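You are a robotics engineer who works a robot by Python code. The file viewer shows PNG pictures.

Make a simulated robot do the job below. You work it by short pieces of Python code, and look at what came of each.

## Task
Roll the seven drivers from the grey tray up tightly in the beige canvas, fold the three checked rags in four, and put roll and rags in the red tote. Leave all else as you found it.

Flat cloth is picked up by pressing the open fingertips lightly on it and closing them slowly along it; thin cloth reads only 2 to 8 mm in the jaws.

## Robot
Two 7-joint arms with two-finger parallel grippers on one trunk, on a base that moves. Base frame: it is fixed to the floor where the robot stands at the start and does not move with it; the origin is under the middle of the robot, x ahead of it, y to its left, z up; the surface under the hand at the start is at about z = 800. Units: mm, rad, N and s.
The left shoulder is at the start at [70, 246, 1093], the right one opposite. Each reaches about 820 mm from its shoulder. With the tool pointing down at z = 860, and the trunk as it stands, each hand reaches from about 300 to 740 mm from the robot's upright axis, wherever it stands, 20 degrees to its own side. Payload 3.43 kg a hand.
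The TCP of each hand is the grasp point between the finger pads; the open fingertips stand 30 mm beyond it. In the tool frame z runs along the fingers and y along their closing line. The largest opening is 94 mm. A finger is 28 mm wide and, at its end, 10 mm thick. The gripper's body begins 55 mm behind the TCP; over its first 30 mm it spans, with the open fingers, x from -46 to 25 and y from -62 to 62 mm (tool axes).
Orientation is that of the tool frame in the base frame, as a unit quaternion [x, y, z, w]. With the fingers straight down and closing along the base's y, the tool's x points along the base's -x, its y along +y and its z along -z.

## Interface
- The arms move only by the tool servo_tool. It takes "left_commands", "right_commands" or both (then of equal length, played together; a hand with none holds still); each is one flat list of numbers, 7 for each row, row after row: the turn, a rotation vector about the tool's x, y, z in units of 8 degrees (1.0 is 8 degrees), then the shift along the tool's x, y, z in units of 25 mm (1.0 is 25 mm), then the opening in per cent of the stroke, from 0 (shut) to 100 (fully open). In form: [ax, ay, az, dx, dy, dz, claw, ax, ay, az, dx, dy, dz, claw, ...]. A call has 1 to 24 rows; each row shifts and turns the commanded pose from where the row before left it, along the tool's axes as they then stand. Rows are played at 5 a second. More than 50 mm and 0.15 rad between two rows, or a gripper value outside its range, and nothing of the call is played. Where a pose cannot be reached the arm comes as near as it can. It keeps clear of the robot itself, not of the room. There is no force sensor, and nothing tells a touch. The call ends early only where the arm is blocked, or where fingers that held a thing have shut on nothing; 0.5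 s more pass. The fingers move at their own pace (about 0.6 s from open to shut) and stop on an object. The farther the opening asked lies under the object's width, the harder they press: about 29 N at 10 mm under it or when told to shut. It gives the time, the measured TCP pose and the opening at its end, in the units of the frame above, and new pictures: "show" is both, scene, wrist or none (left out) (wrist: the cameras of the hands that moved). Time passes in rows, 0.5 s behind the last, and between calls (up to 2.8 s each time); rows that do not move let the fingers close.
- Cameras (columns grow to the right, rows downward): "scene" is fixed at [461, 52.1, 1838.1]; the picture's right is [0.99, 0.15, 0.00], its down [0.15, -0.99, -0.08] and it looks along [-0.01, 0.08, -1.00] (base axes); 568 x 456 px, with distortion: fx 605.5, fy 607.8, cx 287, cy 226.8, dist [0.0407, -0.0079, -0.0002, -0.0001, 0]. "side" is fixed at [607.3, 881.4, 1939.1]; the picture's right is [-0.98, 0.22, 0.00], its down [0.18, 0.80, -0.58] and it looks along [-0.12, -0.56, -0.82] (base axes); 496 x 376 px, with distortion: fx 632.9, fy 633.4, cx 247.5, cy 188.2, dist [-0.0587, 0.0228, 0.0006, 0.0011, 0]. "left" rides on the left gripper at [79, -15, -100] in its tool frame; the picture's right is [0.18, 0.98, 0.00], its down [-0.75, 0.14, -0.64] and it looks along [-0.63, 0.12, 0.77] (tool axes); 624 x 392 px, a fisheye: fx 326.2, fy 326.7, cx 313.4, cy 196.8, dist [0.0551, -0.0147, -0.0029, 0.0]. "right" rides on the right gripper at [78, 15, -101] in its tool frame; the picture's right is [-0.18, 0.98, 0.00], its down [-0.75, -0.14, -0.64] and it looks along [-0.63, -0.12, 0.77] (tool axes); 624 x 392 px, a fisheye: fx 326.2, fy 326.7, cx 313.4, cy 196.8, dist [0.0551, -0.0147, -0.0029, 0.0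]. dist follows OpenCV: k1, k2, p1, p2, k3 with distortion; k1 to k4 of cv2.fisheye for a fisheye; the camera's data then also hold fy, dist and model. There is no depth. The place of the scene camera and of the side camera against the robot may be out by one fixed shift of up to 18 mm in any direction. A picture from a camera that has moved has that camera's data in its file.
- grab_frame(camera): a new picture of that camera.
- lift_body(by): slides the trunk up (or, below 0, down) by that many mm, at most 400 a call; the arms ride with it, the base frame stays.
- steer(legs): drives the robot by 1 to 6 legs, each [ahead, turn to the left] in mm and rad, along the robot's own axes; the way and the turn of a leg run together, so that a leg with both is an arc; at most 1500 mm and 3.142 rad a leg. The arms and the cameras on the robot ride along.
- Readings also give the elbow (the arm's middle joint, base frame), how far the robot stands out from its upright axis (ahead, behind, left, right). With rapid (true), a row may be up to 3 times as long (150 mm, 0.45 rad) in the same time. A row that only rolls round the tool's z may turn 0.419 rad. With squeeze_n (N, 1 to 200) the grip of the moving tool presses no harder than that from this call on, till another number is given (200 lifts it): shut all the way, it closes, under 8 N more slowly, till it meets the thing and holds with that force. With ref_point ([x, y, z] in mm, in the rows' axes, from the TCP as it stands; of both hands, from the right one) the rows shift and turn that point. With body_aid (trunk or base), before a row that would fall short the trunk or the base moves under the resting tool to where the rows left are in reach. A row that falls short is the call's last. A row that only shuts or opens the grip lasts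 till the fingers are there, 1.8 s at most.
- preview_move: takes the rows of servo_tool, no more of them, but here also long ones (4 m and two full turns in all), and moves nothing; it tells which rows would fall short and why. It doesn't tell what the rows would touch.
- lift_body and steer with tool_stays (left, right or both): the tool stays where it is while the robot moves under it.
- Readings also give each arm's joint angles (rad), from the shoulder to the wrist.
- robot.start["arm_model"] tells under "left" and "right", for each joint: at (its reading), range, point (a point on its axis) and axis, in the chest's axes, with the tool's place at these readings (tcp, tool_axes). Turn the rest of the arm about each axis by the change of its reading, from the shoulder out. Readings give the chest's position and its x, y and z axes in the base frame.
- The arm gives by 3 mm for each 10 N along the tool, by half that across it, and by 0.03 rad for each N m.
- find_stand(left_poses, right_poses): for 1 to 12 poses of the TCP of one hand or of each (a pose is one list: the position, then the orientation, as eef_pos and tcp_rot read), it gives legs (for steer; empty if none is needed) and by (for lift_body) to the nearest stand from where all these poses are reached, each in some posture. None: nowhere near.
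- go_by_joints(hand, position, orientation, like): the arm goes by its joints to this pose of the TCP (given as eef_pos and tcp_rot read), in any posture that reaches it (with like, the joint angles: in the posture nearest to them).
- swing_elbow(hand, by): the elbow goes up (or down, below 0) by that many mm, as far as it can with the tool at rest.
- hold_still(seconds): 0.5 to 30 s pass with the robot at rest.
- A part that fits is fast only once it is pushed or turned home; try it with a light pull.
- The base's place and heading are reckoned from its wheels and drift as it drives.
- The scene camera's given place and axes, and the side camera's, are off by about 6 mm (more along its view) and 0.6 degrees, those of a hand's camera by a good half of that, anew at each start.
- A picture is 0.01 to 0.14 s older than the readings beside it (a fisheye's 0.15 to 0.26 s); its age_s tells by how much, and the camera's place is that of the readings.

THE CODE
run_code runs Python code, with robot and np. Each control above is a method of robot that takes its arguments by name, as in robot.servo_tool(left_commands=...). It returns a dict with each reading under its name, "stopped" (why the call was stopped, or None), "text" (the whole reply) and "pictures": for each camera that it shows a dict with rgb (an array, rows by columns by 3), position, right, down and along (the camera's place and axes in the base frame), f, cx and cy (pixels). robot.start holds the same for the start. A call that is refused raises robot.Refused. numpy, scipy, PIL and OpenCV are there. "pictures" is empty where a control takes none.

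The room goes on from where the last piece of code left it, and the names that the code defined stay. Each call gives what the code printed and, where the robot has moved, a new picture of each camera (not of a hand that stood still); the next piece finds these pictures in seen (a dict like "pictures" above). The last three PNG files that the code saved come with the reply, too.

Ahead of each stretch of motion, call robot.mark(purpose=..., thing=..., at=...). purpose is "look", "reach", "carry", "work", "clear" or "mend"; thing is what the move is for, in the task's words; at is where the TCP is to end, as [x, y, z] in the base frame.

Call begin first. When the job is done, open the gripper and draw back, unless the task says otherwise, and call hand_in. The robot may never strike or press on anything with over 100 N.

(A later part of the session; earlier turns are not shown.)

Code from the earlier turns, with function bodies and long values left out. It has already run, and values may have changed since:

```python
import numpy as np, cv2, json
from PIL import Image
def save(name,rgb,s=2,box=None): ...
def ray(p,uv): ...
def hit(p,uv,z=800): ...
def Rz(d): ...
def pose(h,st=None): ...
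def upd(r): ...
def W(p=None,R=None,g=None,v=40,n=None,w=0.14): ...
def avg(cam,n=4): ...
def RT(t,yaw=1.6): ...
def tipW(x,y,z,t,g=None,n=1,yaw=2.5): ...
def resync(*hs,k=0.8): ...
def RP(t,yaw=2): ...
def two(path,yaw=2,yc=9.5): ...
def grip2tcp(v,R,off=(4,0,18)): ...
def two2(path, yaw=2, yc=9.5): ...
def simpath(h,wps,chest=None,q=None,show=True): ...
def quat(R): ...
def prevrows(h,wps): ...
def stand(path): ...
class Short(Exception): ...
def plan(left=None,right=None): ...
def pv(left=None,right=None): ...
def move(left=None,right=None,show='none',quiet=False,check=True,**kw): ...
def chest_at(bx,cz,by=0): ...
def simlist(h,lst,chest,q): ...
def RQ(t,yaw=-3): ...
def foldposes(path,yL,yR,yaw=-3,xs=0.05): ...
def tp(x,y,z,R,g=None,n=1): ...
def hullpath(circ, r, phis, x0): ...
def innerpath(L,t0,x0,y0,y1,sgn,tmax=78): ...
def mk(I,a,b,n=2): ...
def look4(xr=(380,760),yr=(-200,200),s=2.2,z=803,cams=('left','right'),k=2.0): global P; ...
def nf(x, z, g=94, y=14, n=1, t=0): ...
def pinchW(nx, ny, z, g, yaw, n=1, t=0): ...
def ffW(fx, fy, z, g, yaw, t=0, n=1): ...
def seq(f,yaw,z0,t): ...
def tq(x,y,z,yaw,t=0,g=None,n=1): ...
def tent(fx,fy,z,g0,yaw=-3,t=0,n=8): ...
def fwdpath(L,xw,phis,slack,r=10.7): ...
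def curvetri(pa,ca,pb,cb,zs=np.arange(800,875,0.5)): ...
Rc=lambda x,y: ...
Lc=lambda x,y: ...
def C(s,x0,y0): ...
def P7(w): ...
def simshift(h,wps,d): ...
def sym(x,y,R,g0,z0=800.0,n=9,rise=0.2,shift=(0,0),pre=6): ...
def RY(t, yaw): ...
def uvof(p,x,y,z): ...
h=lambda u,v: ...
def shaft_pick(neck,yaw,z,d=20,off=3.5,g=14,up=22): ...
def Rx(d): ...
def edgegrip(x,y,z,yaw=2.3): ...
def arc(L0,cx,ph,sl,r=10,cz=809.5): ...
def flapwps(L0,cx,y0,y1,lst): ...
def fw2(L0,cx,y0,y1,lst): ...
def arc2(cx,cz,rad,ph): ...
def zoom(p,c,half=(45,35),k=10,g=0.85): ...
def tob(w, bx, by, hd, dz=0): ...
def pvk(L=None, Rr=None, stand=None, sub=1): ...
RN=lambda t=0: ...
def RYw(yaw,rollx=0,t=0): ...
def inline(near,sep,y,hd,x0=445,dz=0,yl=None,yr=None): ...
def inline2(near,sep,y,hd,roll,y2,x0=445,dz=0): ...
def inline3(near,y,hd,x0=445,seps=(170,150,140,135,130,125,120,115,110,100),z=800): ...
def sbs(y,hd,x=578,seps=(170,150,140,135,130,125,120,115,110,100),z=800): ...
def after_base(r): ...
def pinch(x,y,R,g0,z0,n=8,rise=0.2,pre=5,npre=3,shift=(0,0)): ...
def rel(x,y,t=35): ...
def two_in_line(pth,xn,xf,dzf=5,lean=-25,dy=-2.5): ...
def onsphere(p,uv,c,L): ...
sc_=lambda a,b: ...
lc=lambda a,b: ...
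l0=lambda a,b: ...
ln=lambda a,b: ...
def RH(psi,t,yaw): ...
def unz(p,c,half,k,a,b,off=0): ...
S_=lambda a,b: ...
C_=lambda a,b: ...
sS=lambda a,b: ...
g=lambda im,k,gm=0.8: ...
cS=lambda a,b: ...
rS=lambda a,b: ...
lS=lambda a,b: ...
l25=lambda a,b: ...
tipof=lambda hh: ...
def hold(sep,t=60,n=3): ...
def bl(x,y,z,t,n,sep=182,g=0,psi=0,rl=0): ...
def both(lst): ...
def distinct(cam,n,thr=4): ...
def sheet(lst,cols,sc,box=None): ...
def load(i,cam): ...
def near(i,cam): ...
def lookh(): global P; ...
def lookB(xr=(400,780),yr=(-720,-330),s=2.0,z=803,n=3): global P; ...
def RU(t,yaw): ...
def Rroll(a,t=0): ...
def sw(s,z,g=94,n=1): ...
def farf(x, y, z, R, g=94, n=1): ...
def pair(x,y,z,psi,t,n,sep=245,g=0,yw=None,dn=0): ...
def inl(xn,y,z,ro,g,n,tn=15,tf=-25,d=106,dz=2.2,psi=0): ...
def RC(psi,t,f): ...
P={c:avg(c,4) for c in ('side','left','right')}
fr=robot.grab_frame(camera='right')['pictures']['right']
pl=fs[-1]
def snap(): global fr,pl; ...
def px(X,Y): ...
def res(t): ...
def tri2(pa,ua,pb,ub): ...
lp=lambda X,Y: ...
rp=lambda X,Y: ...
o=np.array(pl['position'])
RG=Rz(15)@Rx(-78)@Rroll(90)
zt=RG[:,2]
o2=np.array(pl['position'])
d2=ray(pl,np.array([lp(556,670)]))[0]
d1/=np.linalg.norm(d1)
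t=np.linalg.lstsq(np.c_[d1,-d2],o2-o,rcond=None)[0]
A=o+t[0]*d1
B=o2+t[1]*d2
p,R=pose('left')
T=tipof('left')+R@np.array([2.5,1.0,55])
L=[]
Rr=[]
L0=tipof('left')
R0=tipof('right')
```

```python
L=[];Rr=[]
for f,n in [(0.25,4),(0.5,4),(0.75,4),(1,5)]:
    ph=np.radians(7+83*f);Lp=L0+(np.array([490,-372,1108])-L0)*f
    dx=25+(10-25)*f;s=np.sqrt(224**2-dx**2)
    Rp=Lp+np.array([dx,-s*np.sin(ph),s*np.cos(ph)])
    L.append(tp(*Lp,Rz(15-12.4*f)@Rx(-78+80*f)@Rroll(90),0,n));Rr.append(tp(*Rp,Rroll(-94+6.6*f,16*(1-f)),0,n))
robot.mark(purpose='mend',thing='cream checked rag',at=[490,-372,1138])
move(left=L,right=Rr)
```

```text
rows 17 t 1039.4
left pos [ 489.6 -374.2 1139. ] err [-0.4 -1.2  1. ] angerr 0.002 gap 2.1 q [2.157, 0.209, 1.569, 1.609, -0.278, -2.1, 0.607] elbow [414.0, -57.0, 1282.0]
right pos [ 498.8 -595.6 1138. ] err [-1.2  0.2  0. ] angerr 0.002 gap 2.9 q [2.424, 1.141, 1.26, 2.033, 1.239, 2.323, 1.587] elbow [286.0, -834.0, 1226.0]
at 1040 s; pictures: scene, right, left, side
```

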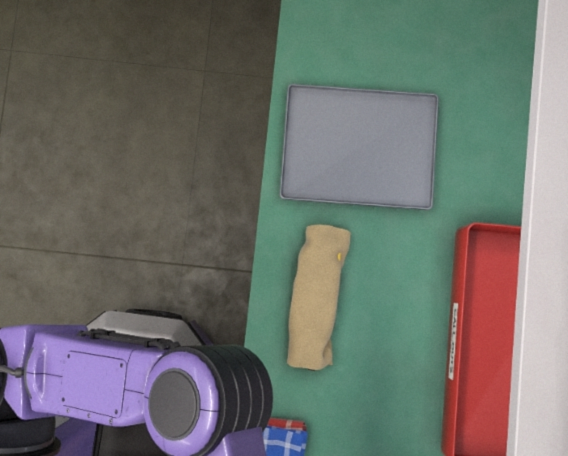

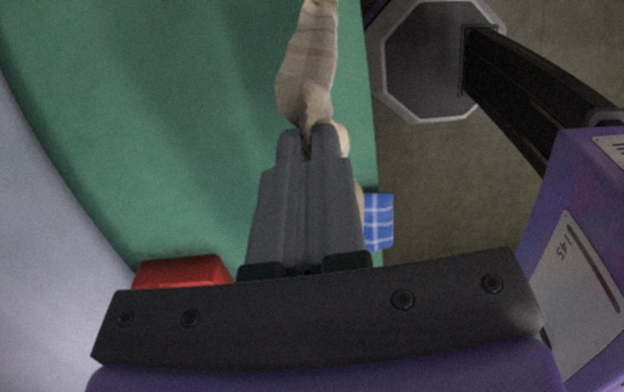

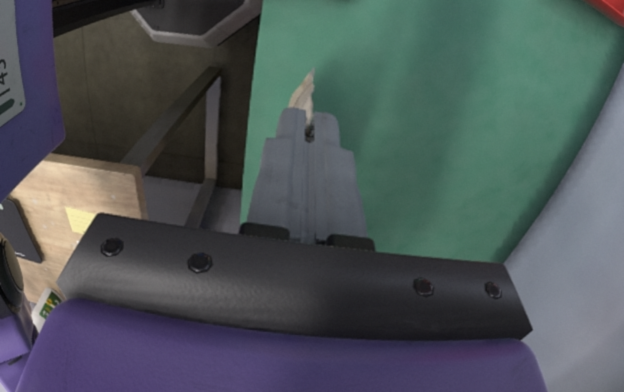

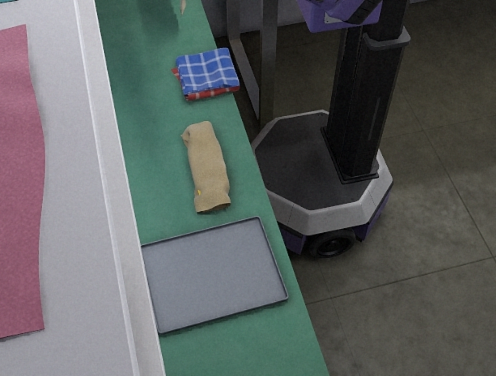

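```python
snap();snap()
save('l.png',pl['rgb'],2.5);save('r.png',g(fr['rgb'],1,0.9),2.5)
ps=robot.grab_frame(camera='side')['pictures']['side'];save('s.png',ps['rgb'],8,(100,0,260,110))
```

```text
at 1041 s; pictures: l.png, r.png, s.png
```

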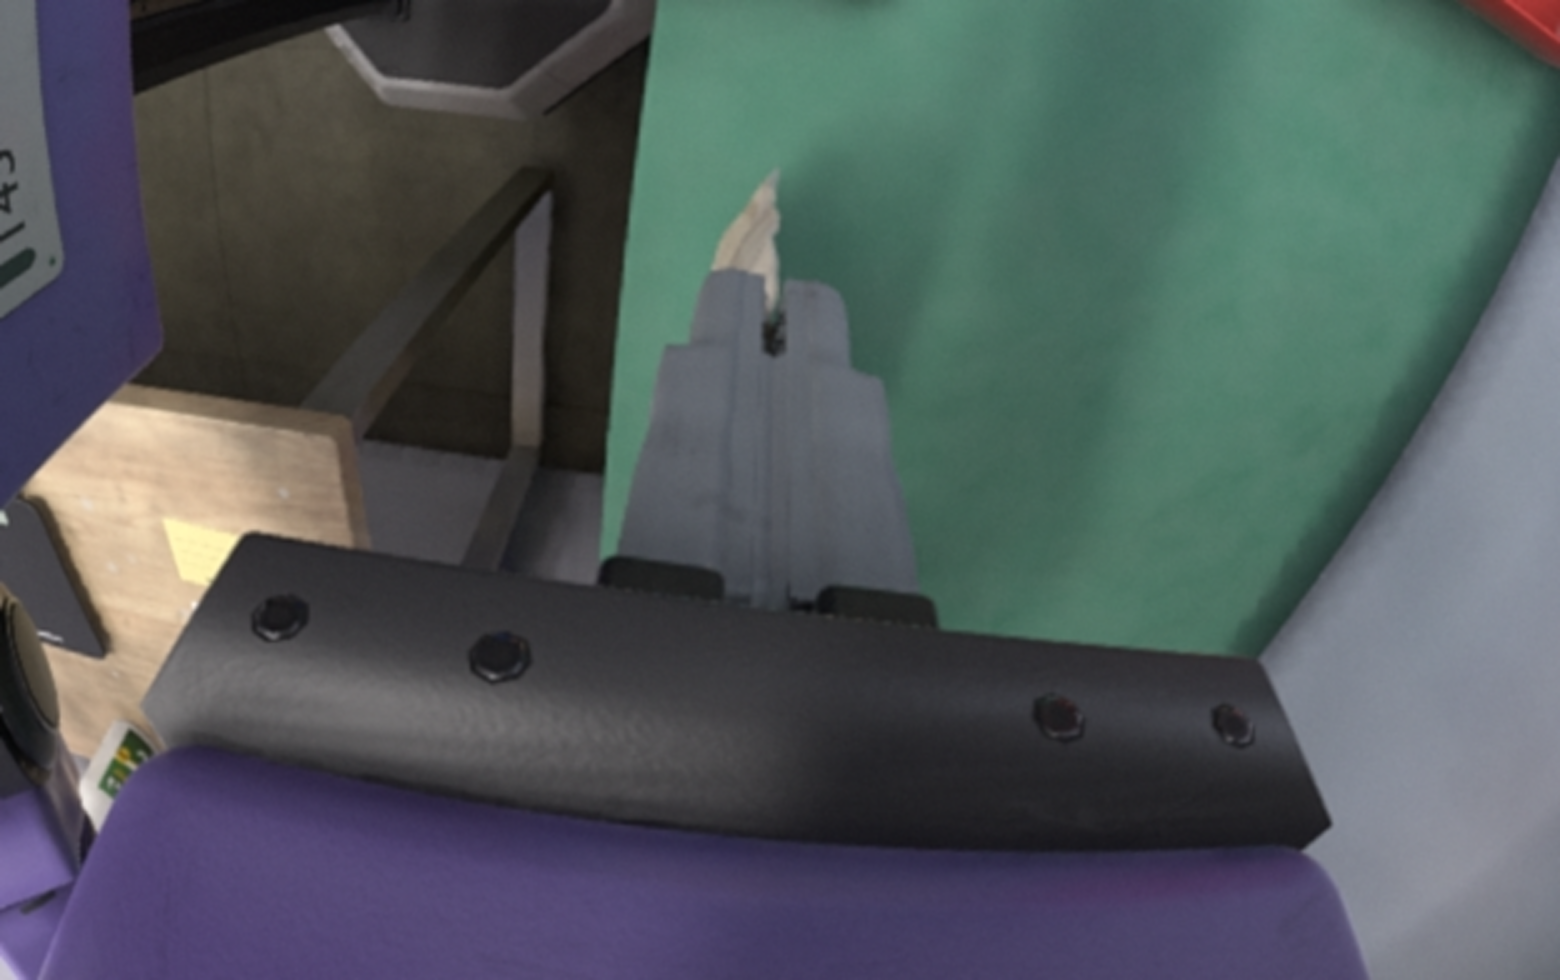

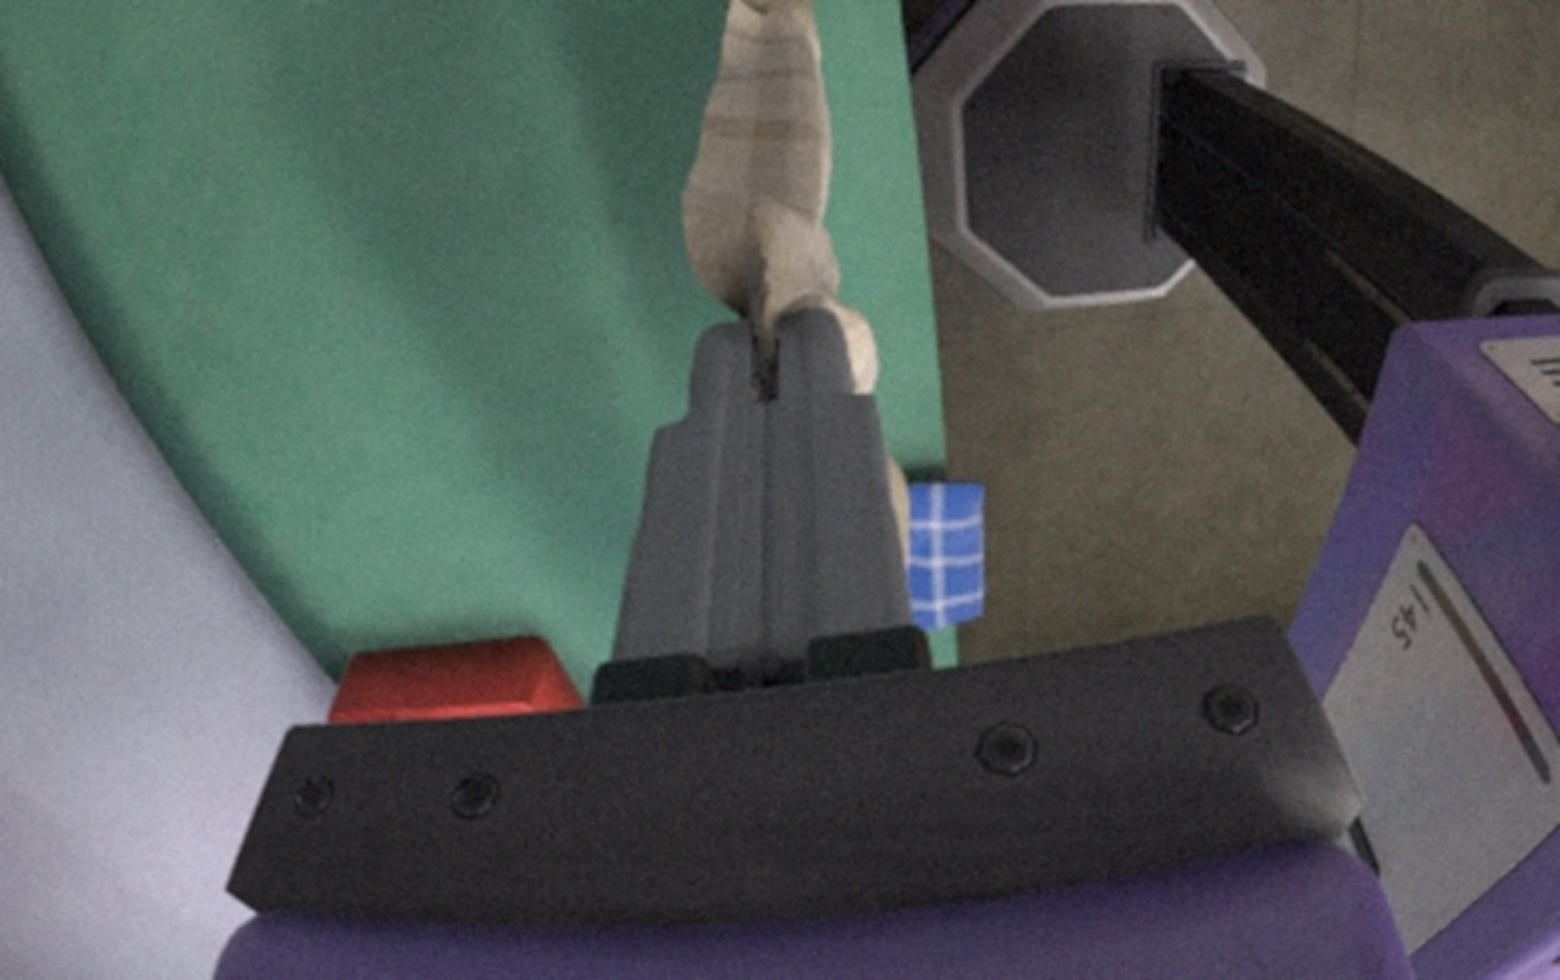

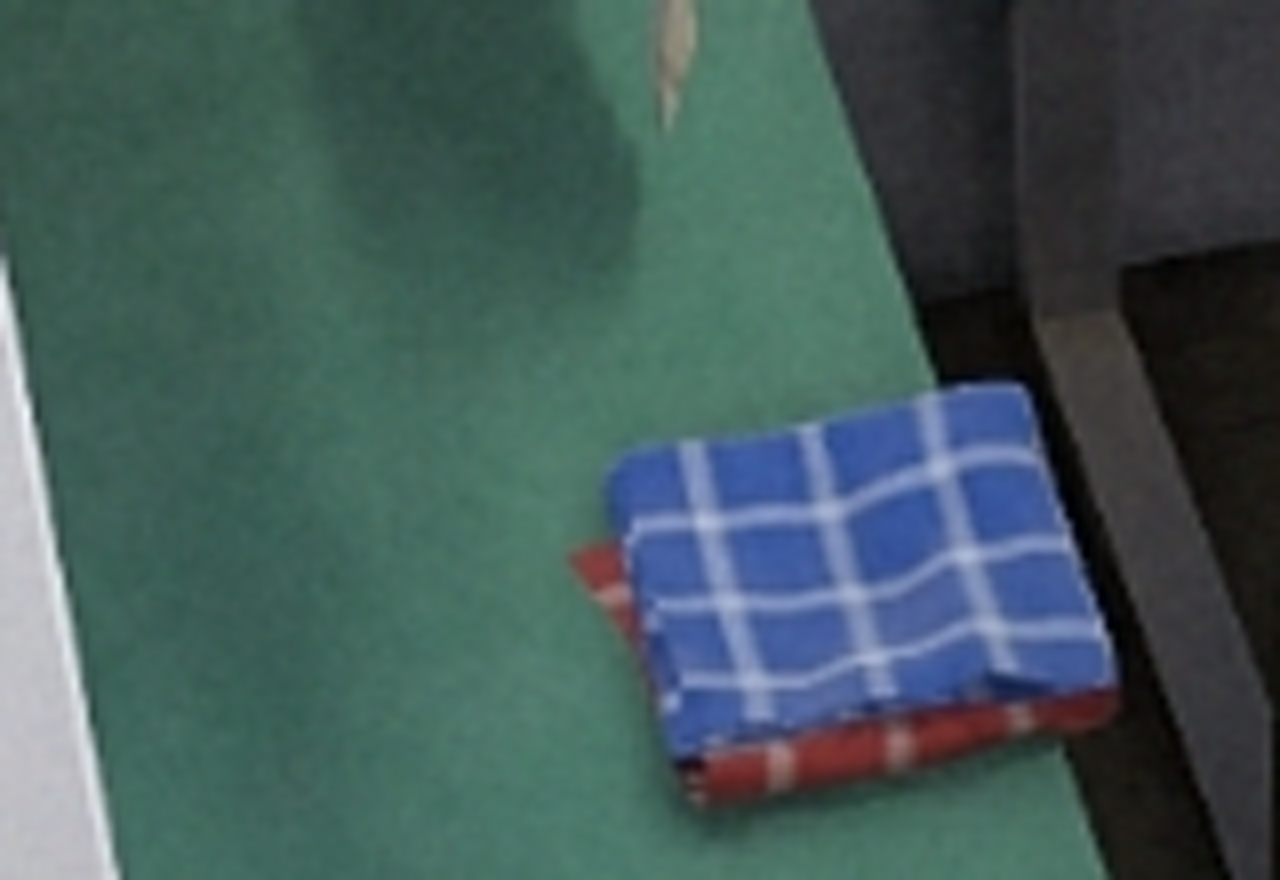

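```python
pr=avg('right',8)
save('r.png',g(pr['rgb'],1,0.9),7,(240,0,390,190))
for nm,uv in dict(a=(290,3),b=(325,3),c=(274,85),d=(332,60),e=(305,80),f=(349,140)).items():
    print(nm,[np.round(hit(pr,np.array([uv],float),z)).tolist() for z in (860,950,1040,1090)])
```

```text
a [[517.0, -634.0, 860.0], [510.0, -644.0, 950.0], [503.0, -653.0, 1040.0], [499.0, -658.0, 1090.0]]
b [[480.0, -628.0, 860.0], [482.0, -639.0, 950.0], [483.0, -650.0, 1040.0], [484.0, -656.0, 1090.0]]
c [[553.0, -541.0, 860.0], [537.0, -573.0, 950.0], [521.0, -605.0, 1040.0], [512.0, -623.0, 1090.0]]
d [[481.0, -562.0, 860.0], [482.0, -589.0, 950.0], [484.0, -616.0, 1040.0], [484.0, -631.0, 1090.0]]
e [[515.0, -542.0, 860.0], [508.0, -573.0, 950.0], [502.0, -605.0, 1040.0], [498.0, -623.0, 1090.0]]
f [[470.0, -451.0, 860.0], [474.0, -505.0, 950.0], [478.0, -558.0, 1040.0], [480.0, -588.0, 1090.0]]
at 1041 s; pictures: r.png
```

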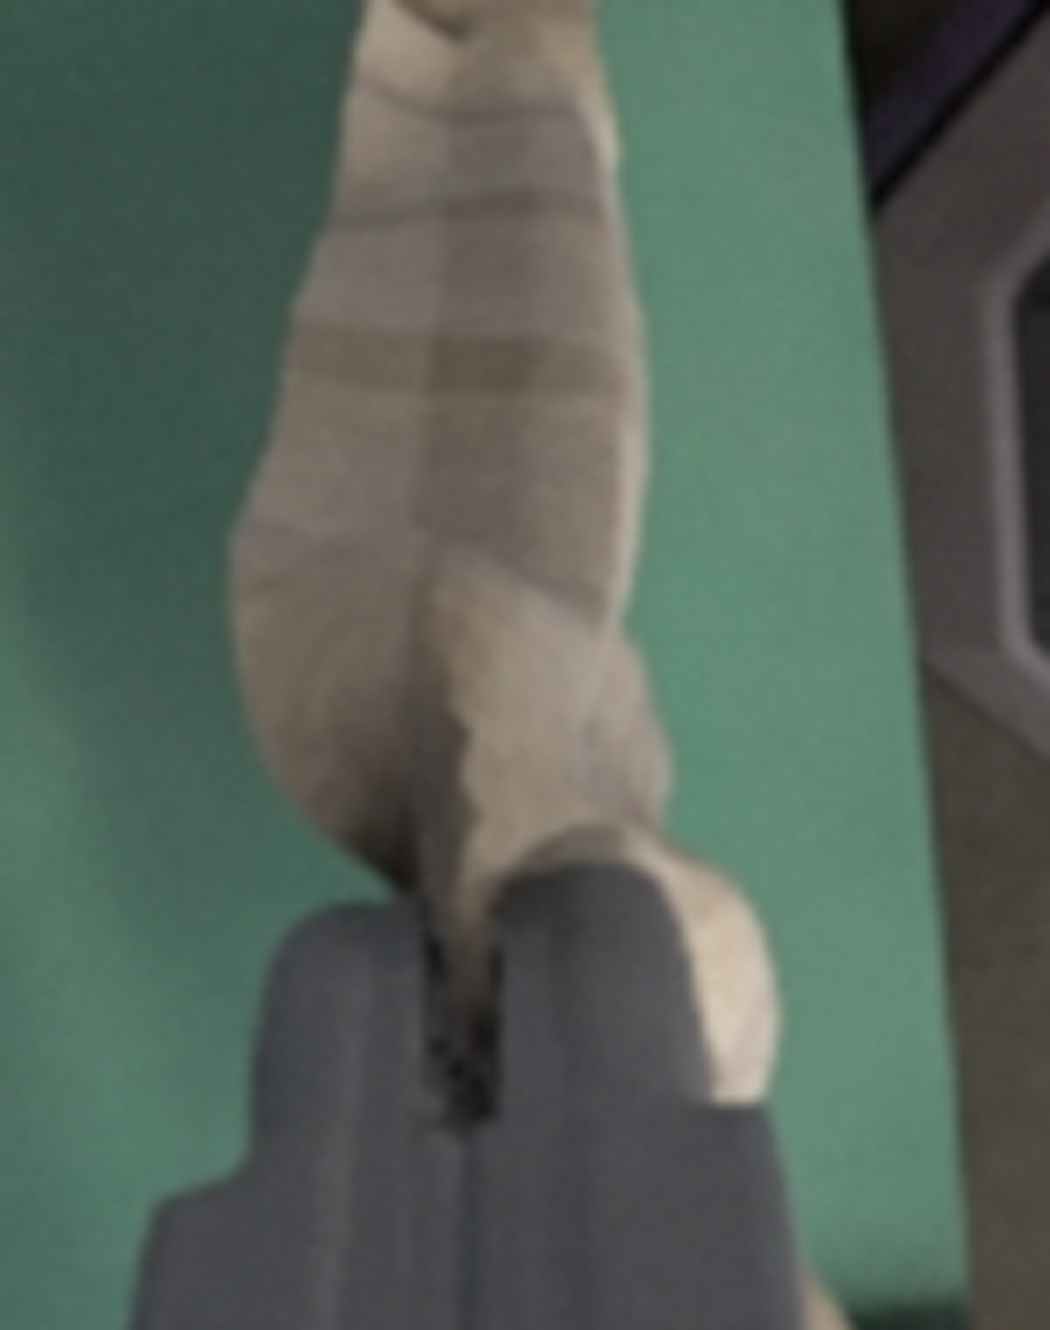

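```python
def pr2(x,y,z,t,n,tw=0,sep=226,g=0,psi=2.6):
    d=Rz(psi)@np.array([0,sep/2,0])
    return tp(x+d[0],y+d[1],z,Rx(2)@Rroll(90+psi,t),g,n),tp(x-d[0],y-d[1],z,Rroll(-90+psi+tw,t),g,n)
L,Rr=both([pr2(420,-515,1100,-10,5,-18),pr2(384,-533,1050,-18,4,-30),pr2(380,-538,880,-20,8,-35)])
simpath('left',L);simpath('right',Rr);print(pv(L,Rr))
L2,R2=both([pr2(450,-515,835,-10,6,-35),pr2(560,-490,825,8,6,-20),pr2(700,-478,812,25,6,0)])
simpath('left',L+L2);simpath('right',Rr+R2)
```

```text
left [ 420. -403. 1130.] err 0.0 0.000 [ 2.17  0.14  1.59  1.66 -0.12 -2.04  0.7 ] elbow [ 413.  -78. 1285.] wrist [ 453. -410. 1317.]
left [ 388. -421. 1079.] err 0.0 0.000 [ 2.05  0.09  1.57  1.72 -0.17 -1.91  0.69] elbow [ 432.  -92. 1255.] wrist [ 447. -427. 1259.]
left [ 385. -426.  908.] err 0.0 0.000 [ 1.72  0.04  1.37  1.78 -0.63 -1.61  0.58] elbow [ 462. -104. 1158.] wrist [ 450. -432. 1087.]
right [ 430. -628. 1130.] err 0.0 0.000 [2.56 1.31 1.16 2.17 1.13 2.65 1.69] elbow [ 248. -857. 1199.] wrist [ 463. -628. 1317.]
right [ 398. -646. 1079.] err 0.0 0.000 [2.56 1.46 1.03 2.28 1.   2.77 1.79] elbow [ 227. -869. 1160.] wrist [ 457. -646. 1259.]
right [ 395. -651.  908.] err 0.0 0.000 [2.21 1.58 0.81 2.38 0.99 2.14 2.22] elbow [ 211. -874. 1117.] wrist [ 460. -651. 1087.]
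every row is in reach
left [ 420. -403. 1130.] err 0.0 0.000 [ 2.17  0.14  1.59  1.66 -0.12 -2.04  0.7 ] elbow [ 413.  -78. 1285.] wrist [ 453. -410. 1317.]
left [ 388. -421. 1079.] err 0.0 0.000 [ 2.05  0.09  1.57  1.72 -0.17 -1.91  0.69] elbow [ 432.  -92. 1255.] wrist [ 447. -427. 1259.]
left [ 385. -426.  908.] err 0.0 0.000 [ 1.72  0.04  1.37  1.78 -0.63 -1.61  0.58] elbow [ 462. -104. 1158.] wrist [ 450. -432. 1087.]
left [ 450. -403.  865.] err 0.0 0.000 [ 1.68  0.1   1.29  1.74 -0.86 -1.57  0.5 ] elbow [ 463.  -88. 1144.] wrist [ 483. -410. 1052.]
left [ 551. -378.  855.] err 0.0 0.000 [ 1.69  0.15  1.24  1.67 -1.19 -1.51  0.43] elbow [ 462.  -72. 1147.] wrist [ 524. -385. 1043.]
left [ 682. -366.  839.] err 0.0 0.000 [ 1.61  0.1   1.2   1.36 -1.54 -1.34  0.24] elbow [ 464.  -87. 1122.] wrist [ 602. -372. 1011.]
right [ 430. -628. 1130.] err 0.0 0.000 [2.56 1.31 1.16 2.17 1.13 2.65 1.69] elbow [ 248. -857. 1199.] wrist [ 463. -628. 1317.]
right [ 398. -646. 1079.] err 0.0 0.000 [2.56 1.46 1.03 2.28 1.   2.77 1.79] elbow [ 227. -869. 1160.] wrist [ 457. -646. 1259.]
right [ 395. -651.  908.] err 0.0 0.000 [2.21 1.58 0.81 2.38 0.99 2.14 2.22] elbow [ 211. -874. 1117.] wrist [ 460. -651. 1087.]
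right [ 460. -628.  865.] err 0.0 0.000 [2.09 1.33 0.8  2.25 1.12 1.68 2.49] elbow [ 270. -860. 1147.] wrist [ 493. -628. 1052.]
right [ 561. -603.  855.] err 0.0 0.000 [1.98 1.13 0.88 2.1  1.06 1.33 2.47] elbow [ 323. -835. 1161.] wrist [ 534. -603. 1043.]
right [ 692. -591.  839.] err 0.0 0.000 [1.83 0.88 0.94 1.75 0.98 0.99 2.31] elbow [ 383. -789. 1156.] wrist [ 612. -591. 1011.]
at 1041 s; pictures: scene, side
```

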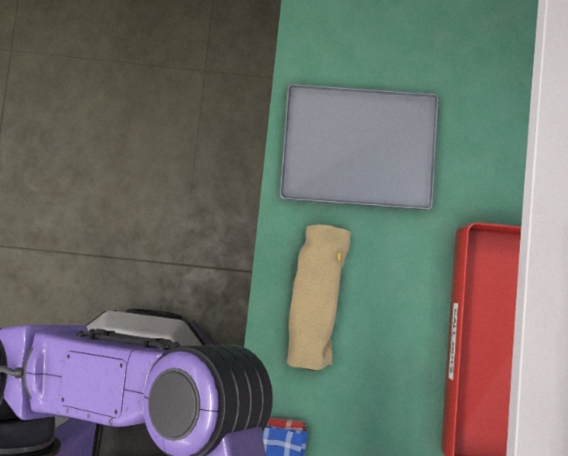

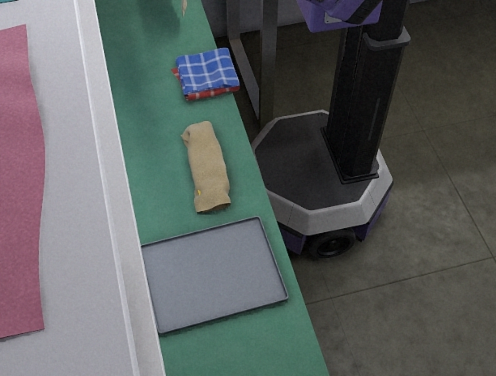

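```python
robot.mark(purpose='mend',thing='cream checked rag',at=[385,-420,915])
L,Rr=both([pr2(420,-510,1100,-6,5,-15),pr2(384,-527,1055,-12,4,-28),pr2(380,-532,885,-19,9,-35)])
move(left=L,right=Rr)
```

```text
rows 18 t 1045.4
left pos [ 382.7 -420.8  914.2] err [-1.9 -0.7  0.9] angerr 0.009 gap 2.1 q [1.716, 0.063, 1.388, 1.81, -0.632, -1.642, 0.613] elbow [462.0, -99.0, 1158.0]
right pos [ 394.  -645.1  913.5] err [-0.9 -0.2  0.1] angerr 0.005 gap 2.9 q [2.236, 1.58, 0.805, 2.398, 1.002, 2.142, 2.246] elbow [211.0, -874.0, 1117.0]
at 1046 s; pictures: scene, right, left, side
```

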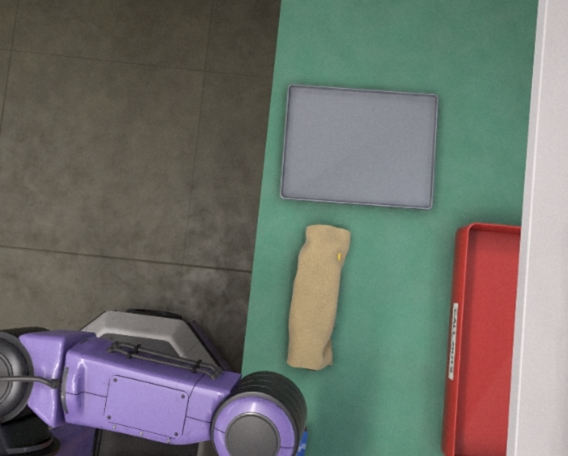

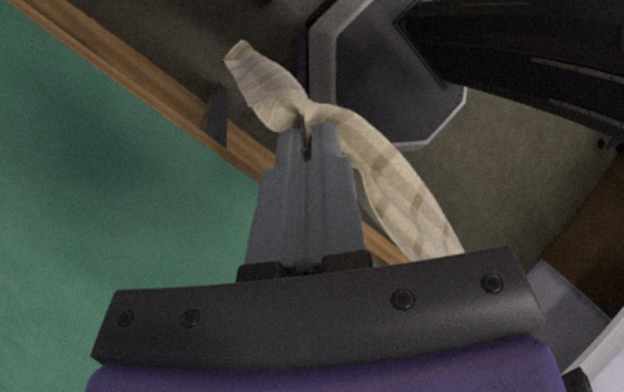

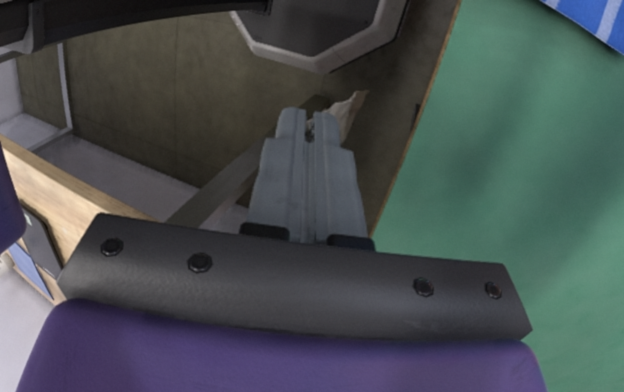

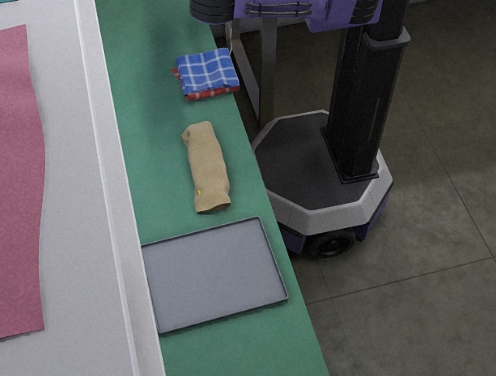

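```python
snap();snap()
save('l.png',g(pl['rgb'],1,0.8),2.5);save('r.png',g(fr['rgb'],1,0.75),2.5)
ps=robot.grab_frame(camera='side')['pictures']['side'];save('s.png',g(ps['rgb'],1,0.8),8,(130,0,290,110))
```

```text
at 1047 s; pictures: l.png, r.png, s.png
```

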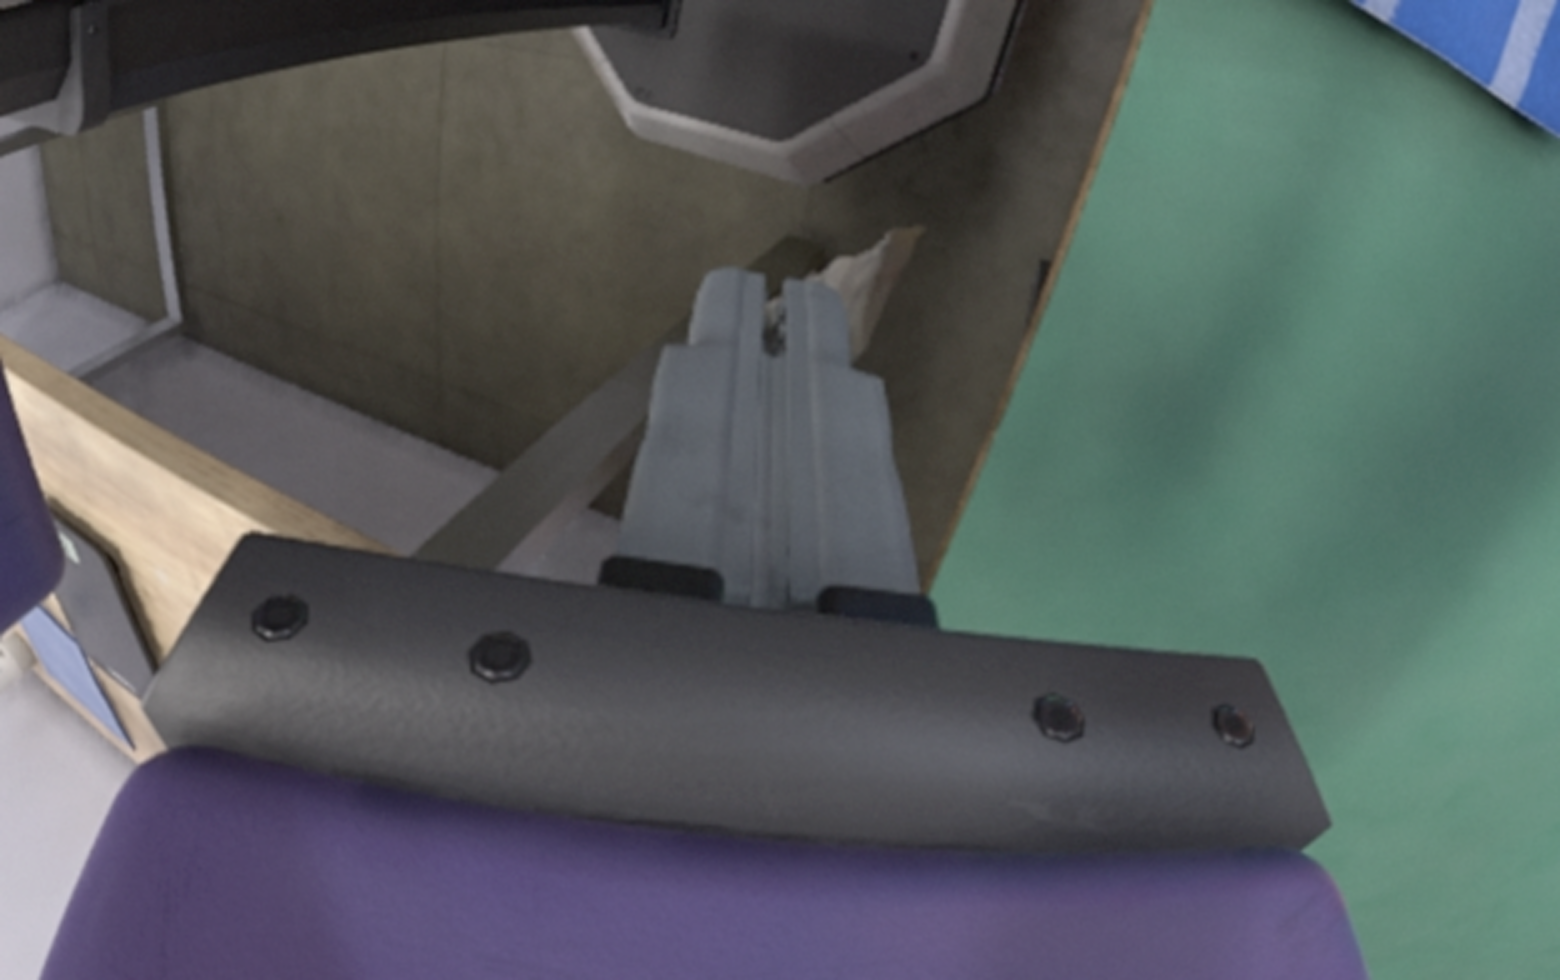

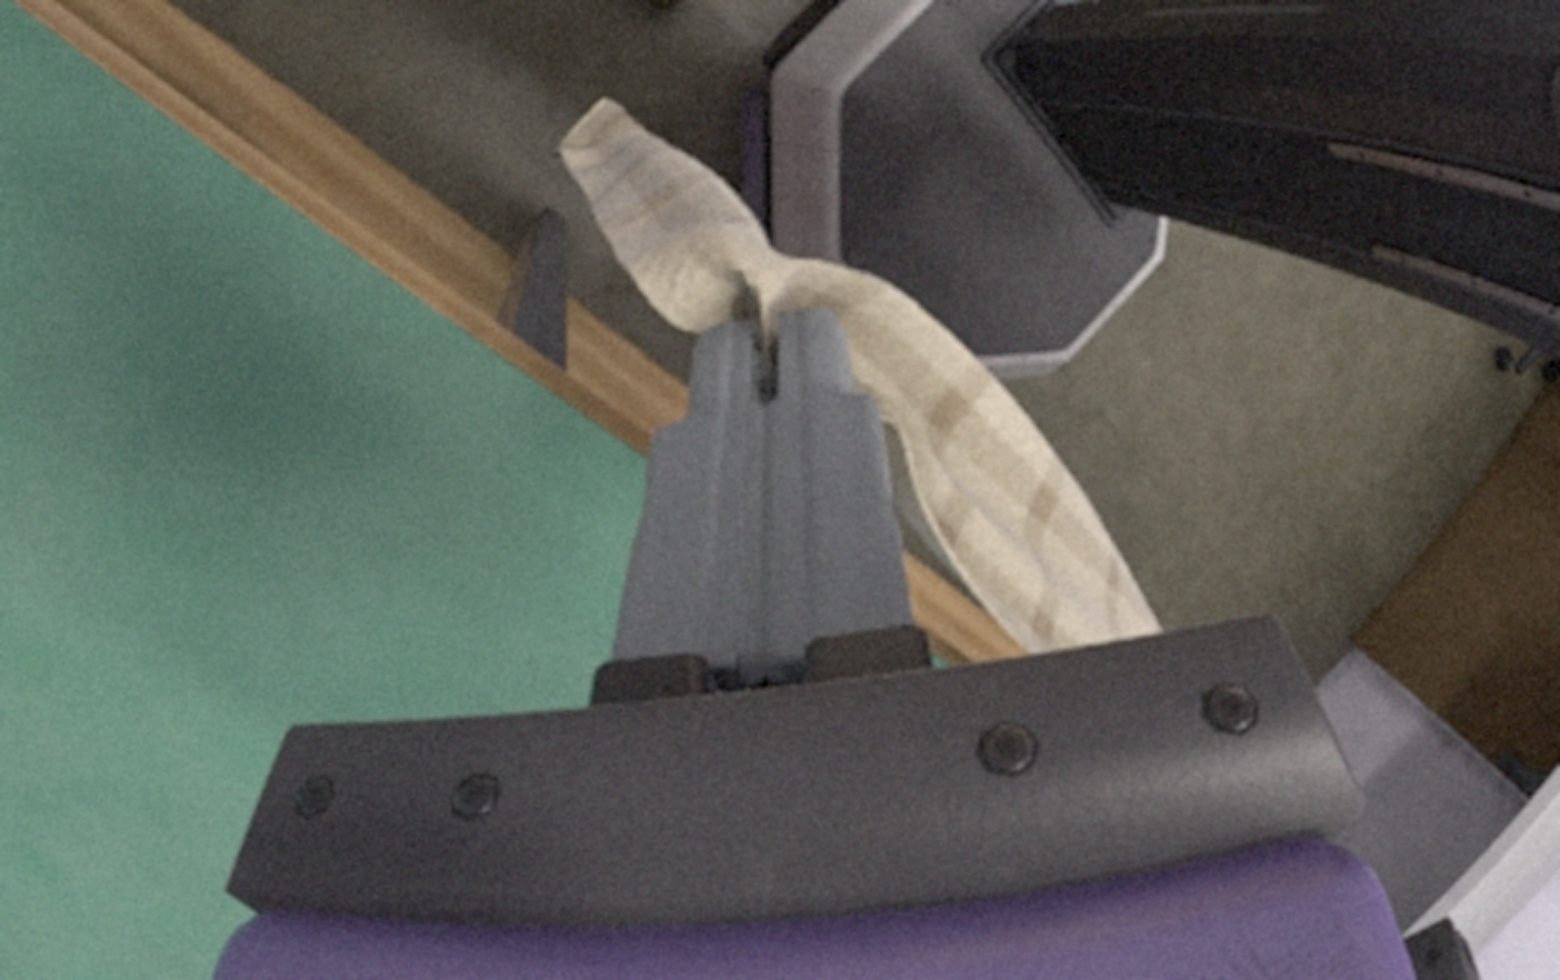

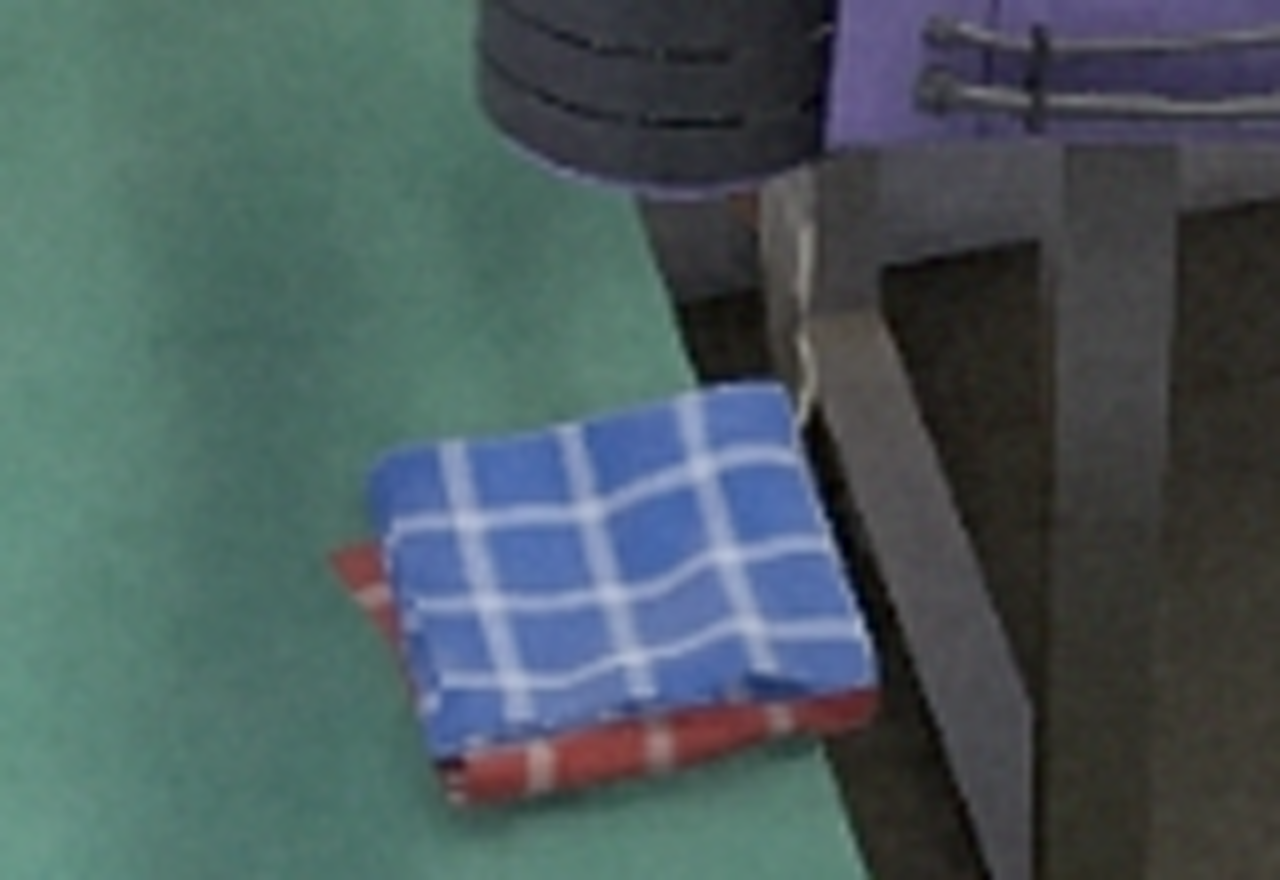

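```python
robot.mark(purpose='mend',thing='cream checked rag',at=[510,-380,858])
L,Rr=both([pr2(425,-530,860,-14,4,-38,228),pr2(465,-512,835,-8,5,-38,229),pr2(520,-494,826,0,5,-32,230)])
move(left=L,right=Rr)
snap();snap()
save('l.png',g(pl['rgb'],1,0.8),2);save('r.png',g(fr['rgb'],1,0.75),2.5)
```

```text
rows 14 t 1050.1
left pos [ 512.5 -380.9  856.1] err [-2.3 -0.7  0.1] angerr 0.006 gap 2.1 q [1.658, 0.164, 1.281, 1.702, -1.049, -1.58, 0.45] elbow [463.0, -69.0, 1138.0]
right pos [ 524.6 -608.8  856.5] err [-0.6  0.1  0.5] angerr 0.009 gap 2.9 q [1.997, 1.187, 0.873, 2.142, 1.126, 1.456, 2.578] elbow [308.0, -843.0, 1157.0]
at 1051 s; pictures: scene, right, left, side, l.png, r.png
```

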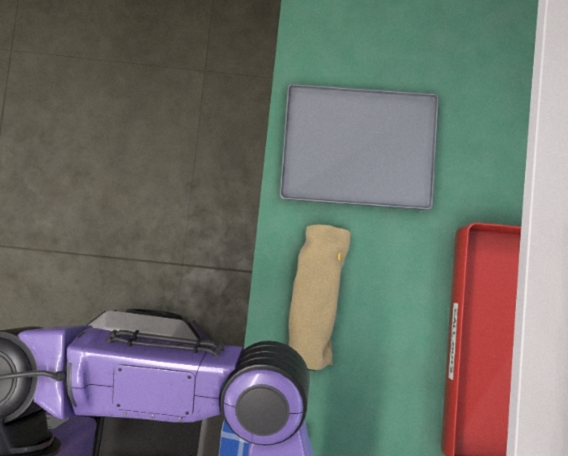

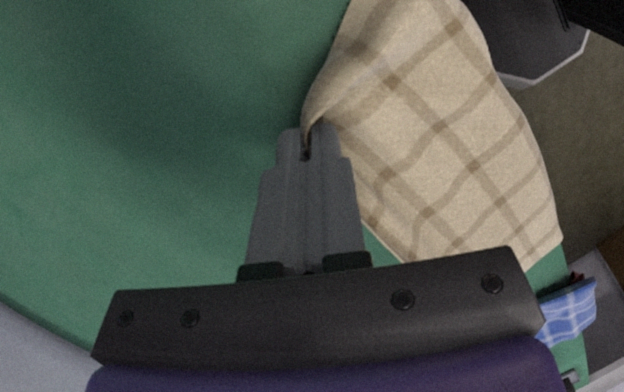

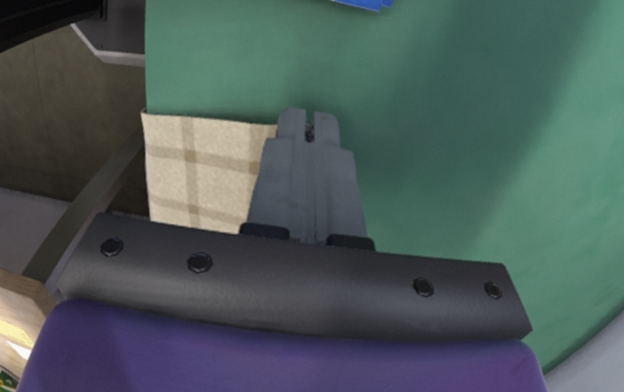

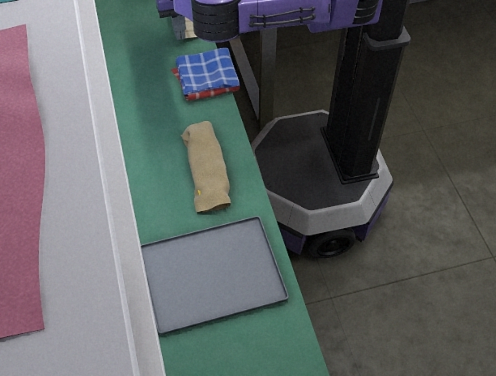

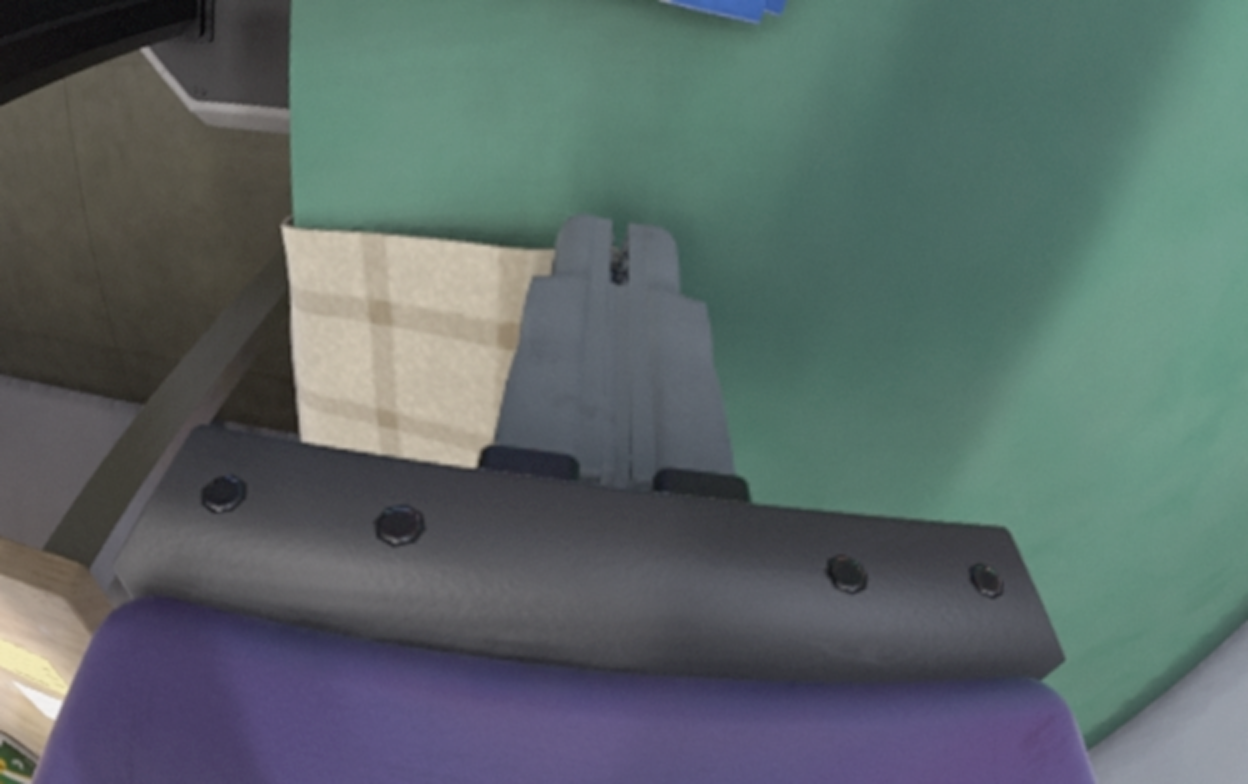

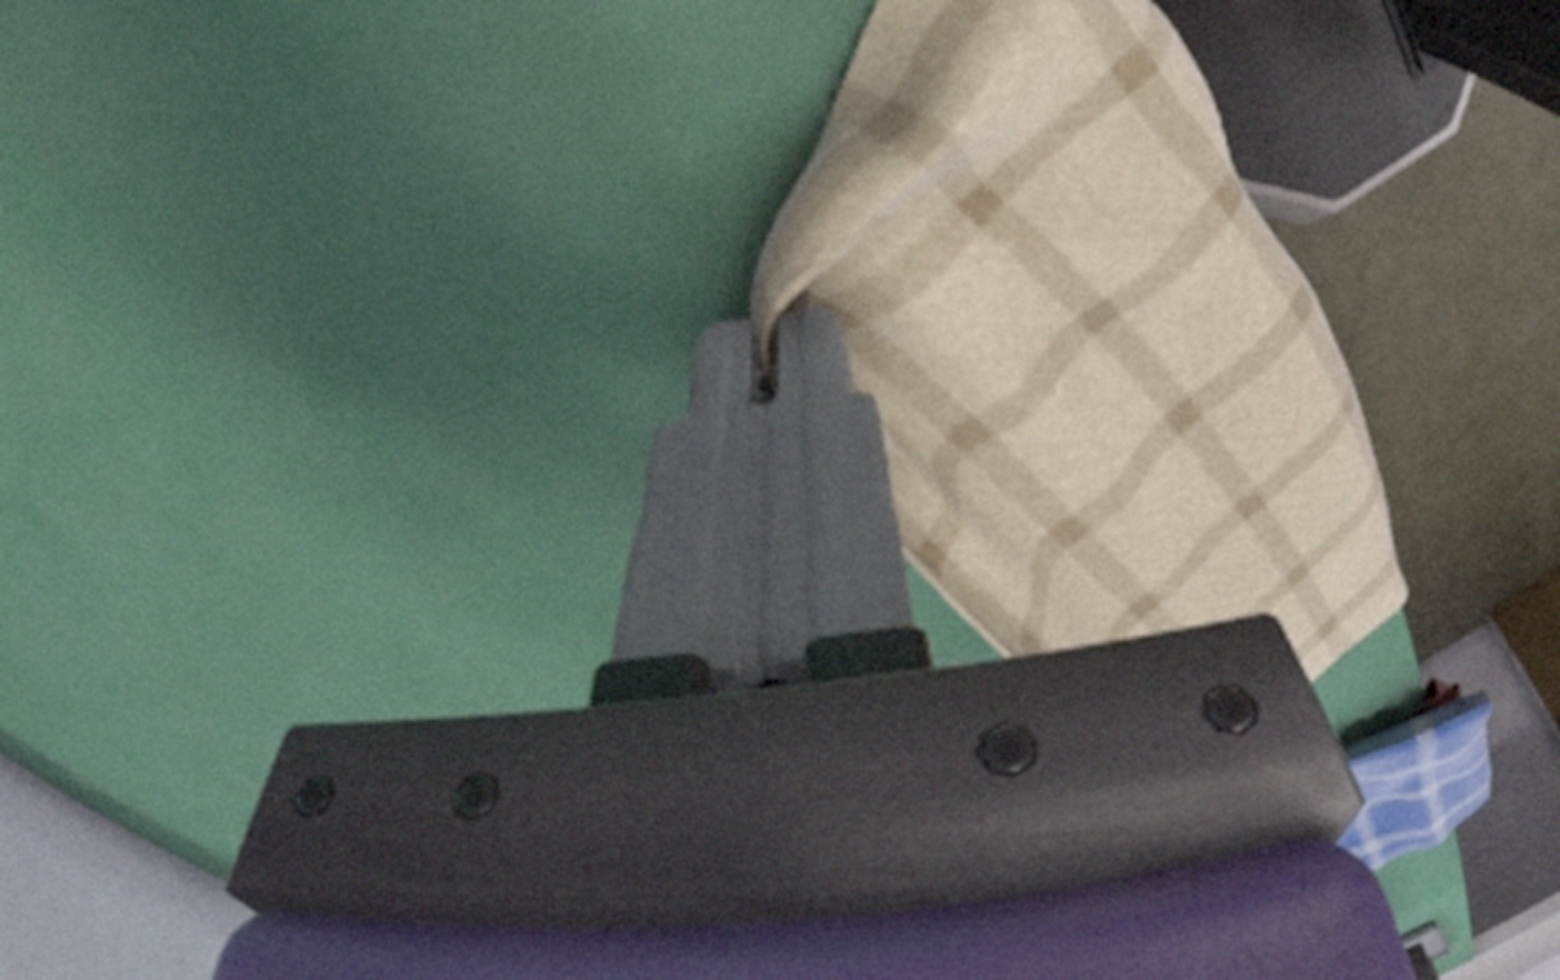

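```python
robot.mark(purpose='mend',thing='cream checked rag',at=[685,-356,835])
L,Rr=both([pr2(610,-478,820,12,6,-22,231),pr2(690,-471,812,25,6,-10,232),pr2(704,-470,808,30,3,-8,232)])
move(left=L,right=Rr)
lookB((400,780),(-680,-300),2.2)
save('l.png',g(P['left']['rgb'],1,0.9),2);save('r.png',g(P['right']['rgb'],1,0.8),2)
```

```text
rows 15 t 1054.6
left pos [ 680.4 -355.5  835.3] err [-3.3 -0.5  1.3] angerr 0.007 gap 2.1 q [1.602, 0.148, 1.187, 1.442, -1.676, -1.323, 0.323] elbow [463.0, -72.0, 1119.0]
right pos [ 691.7 -584.2  837.9] err [-2.6  1.7  3.9] angerr 0.009 gap 2.9 q [1.803, 0.901, 0.944, 1.803, 0.826, 0.955, 2.587] elbow [379.0, -794.0, 1150.0]
at 1055 s; pictures: scene, right, left, side, c.png, l.png, r.png
```

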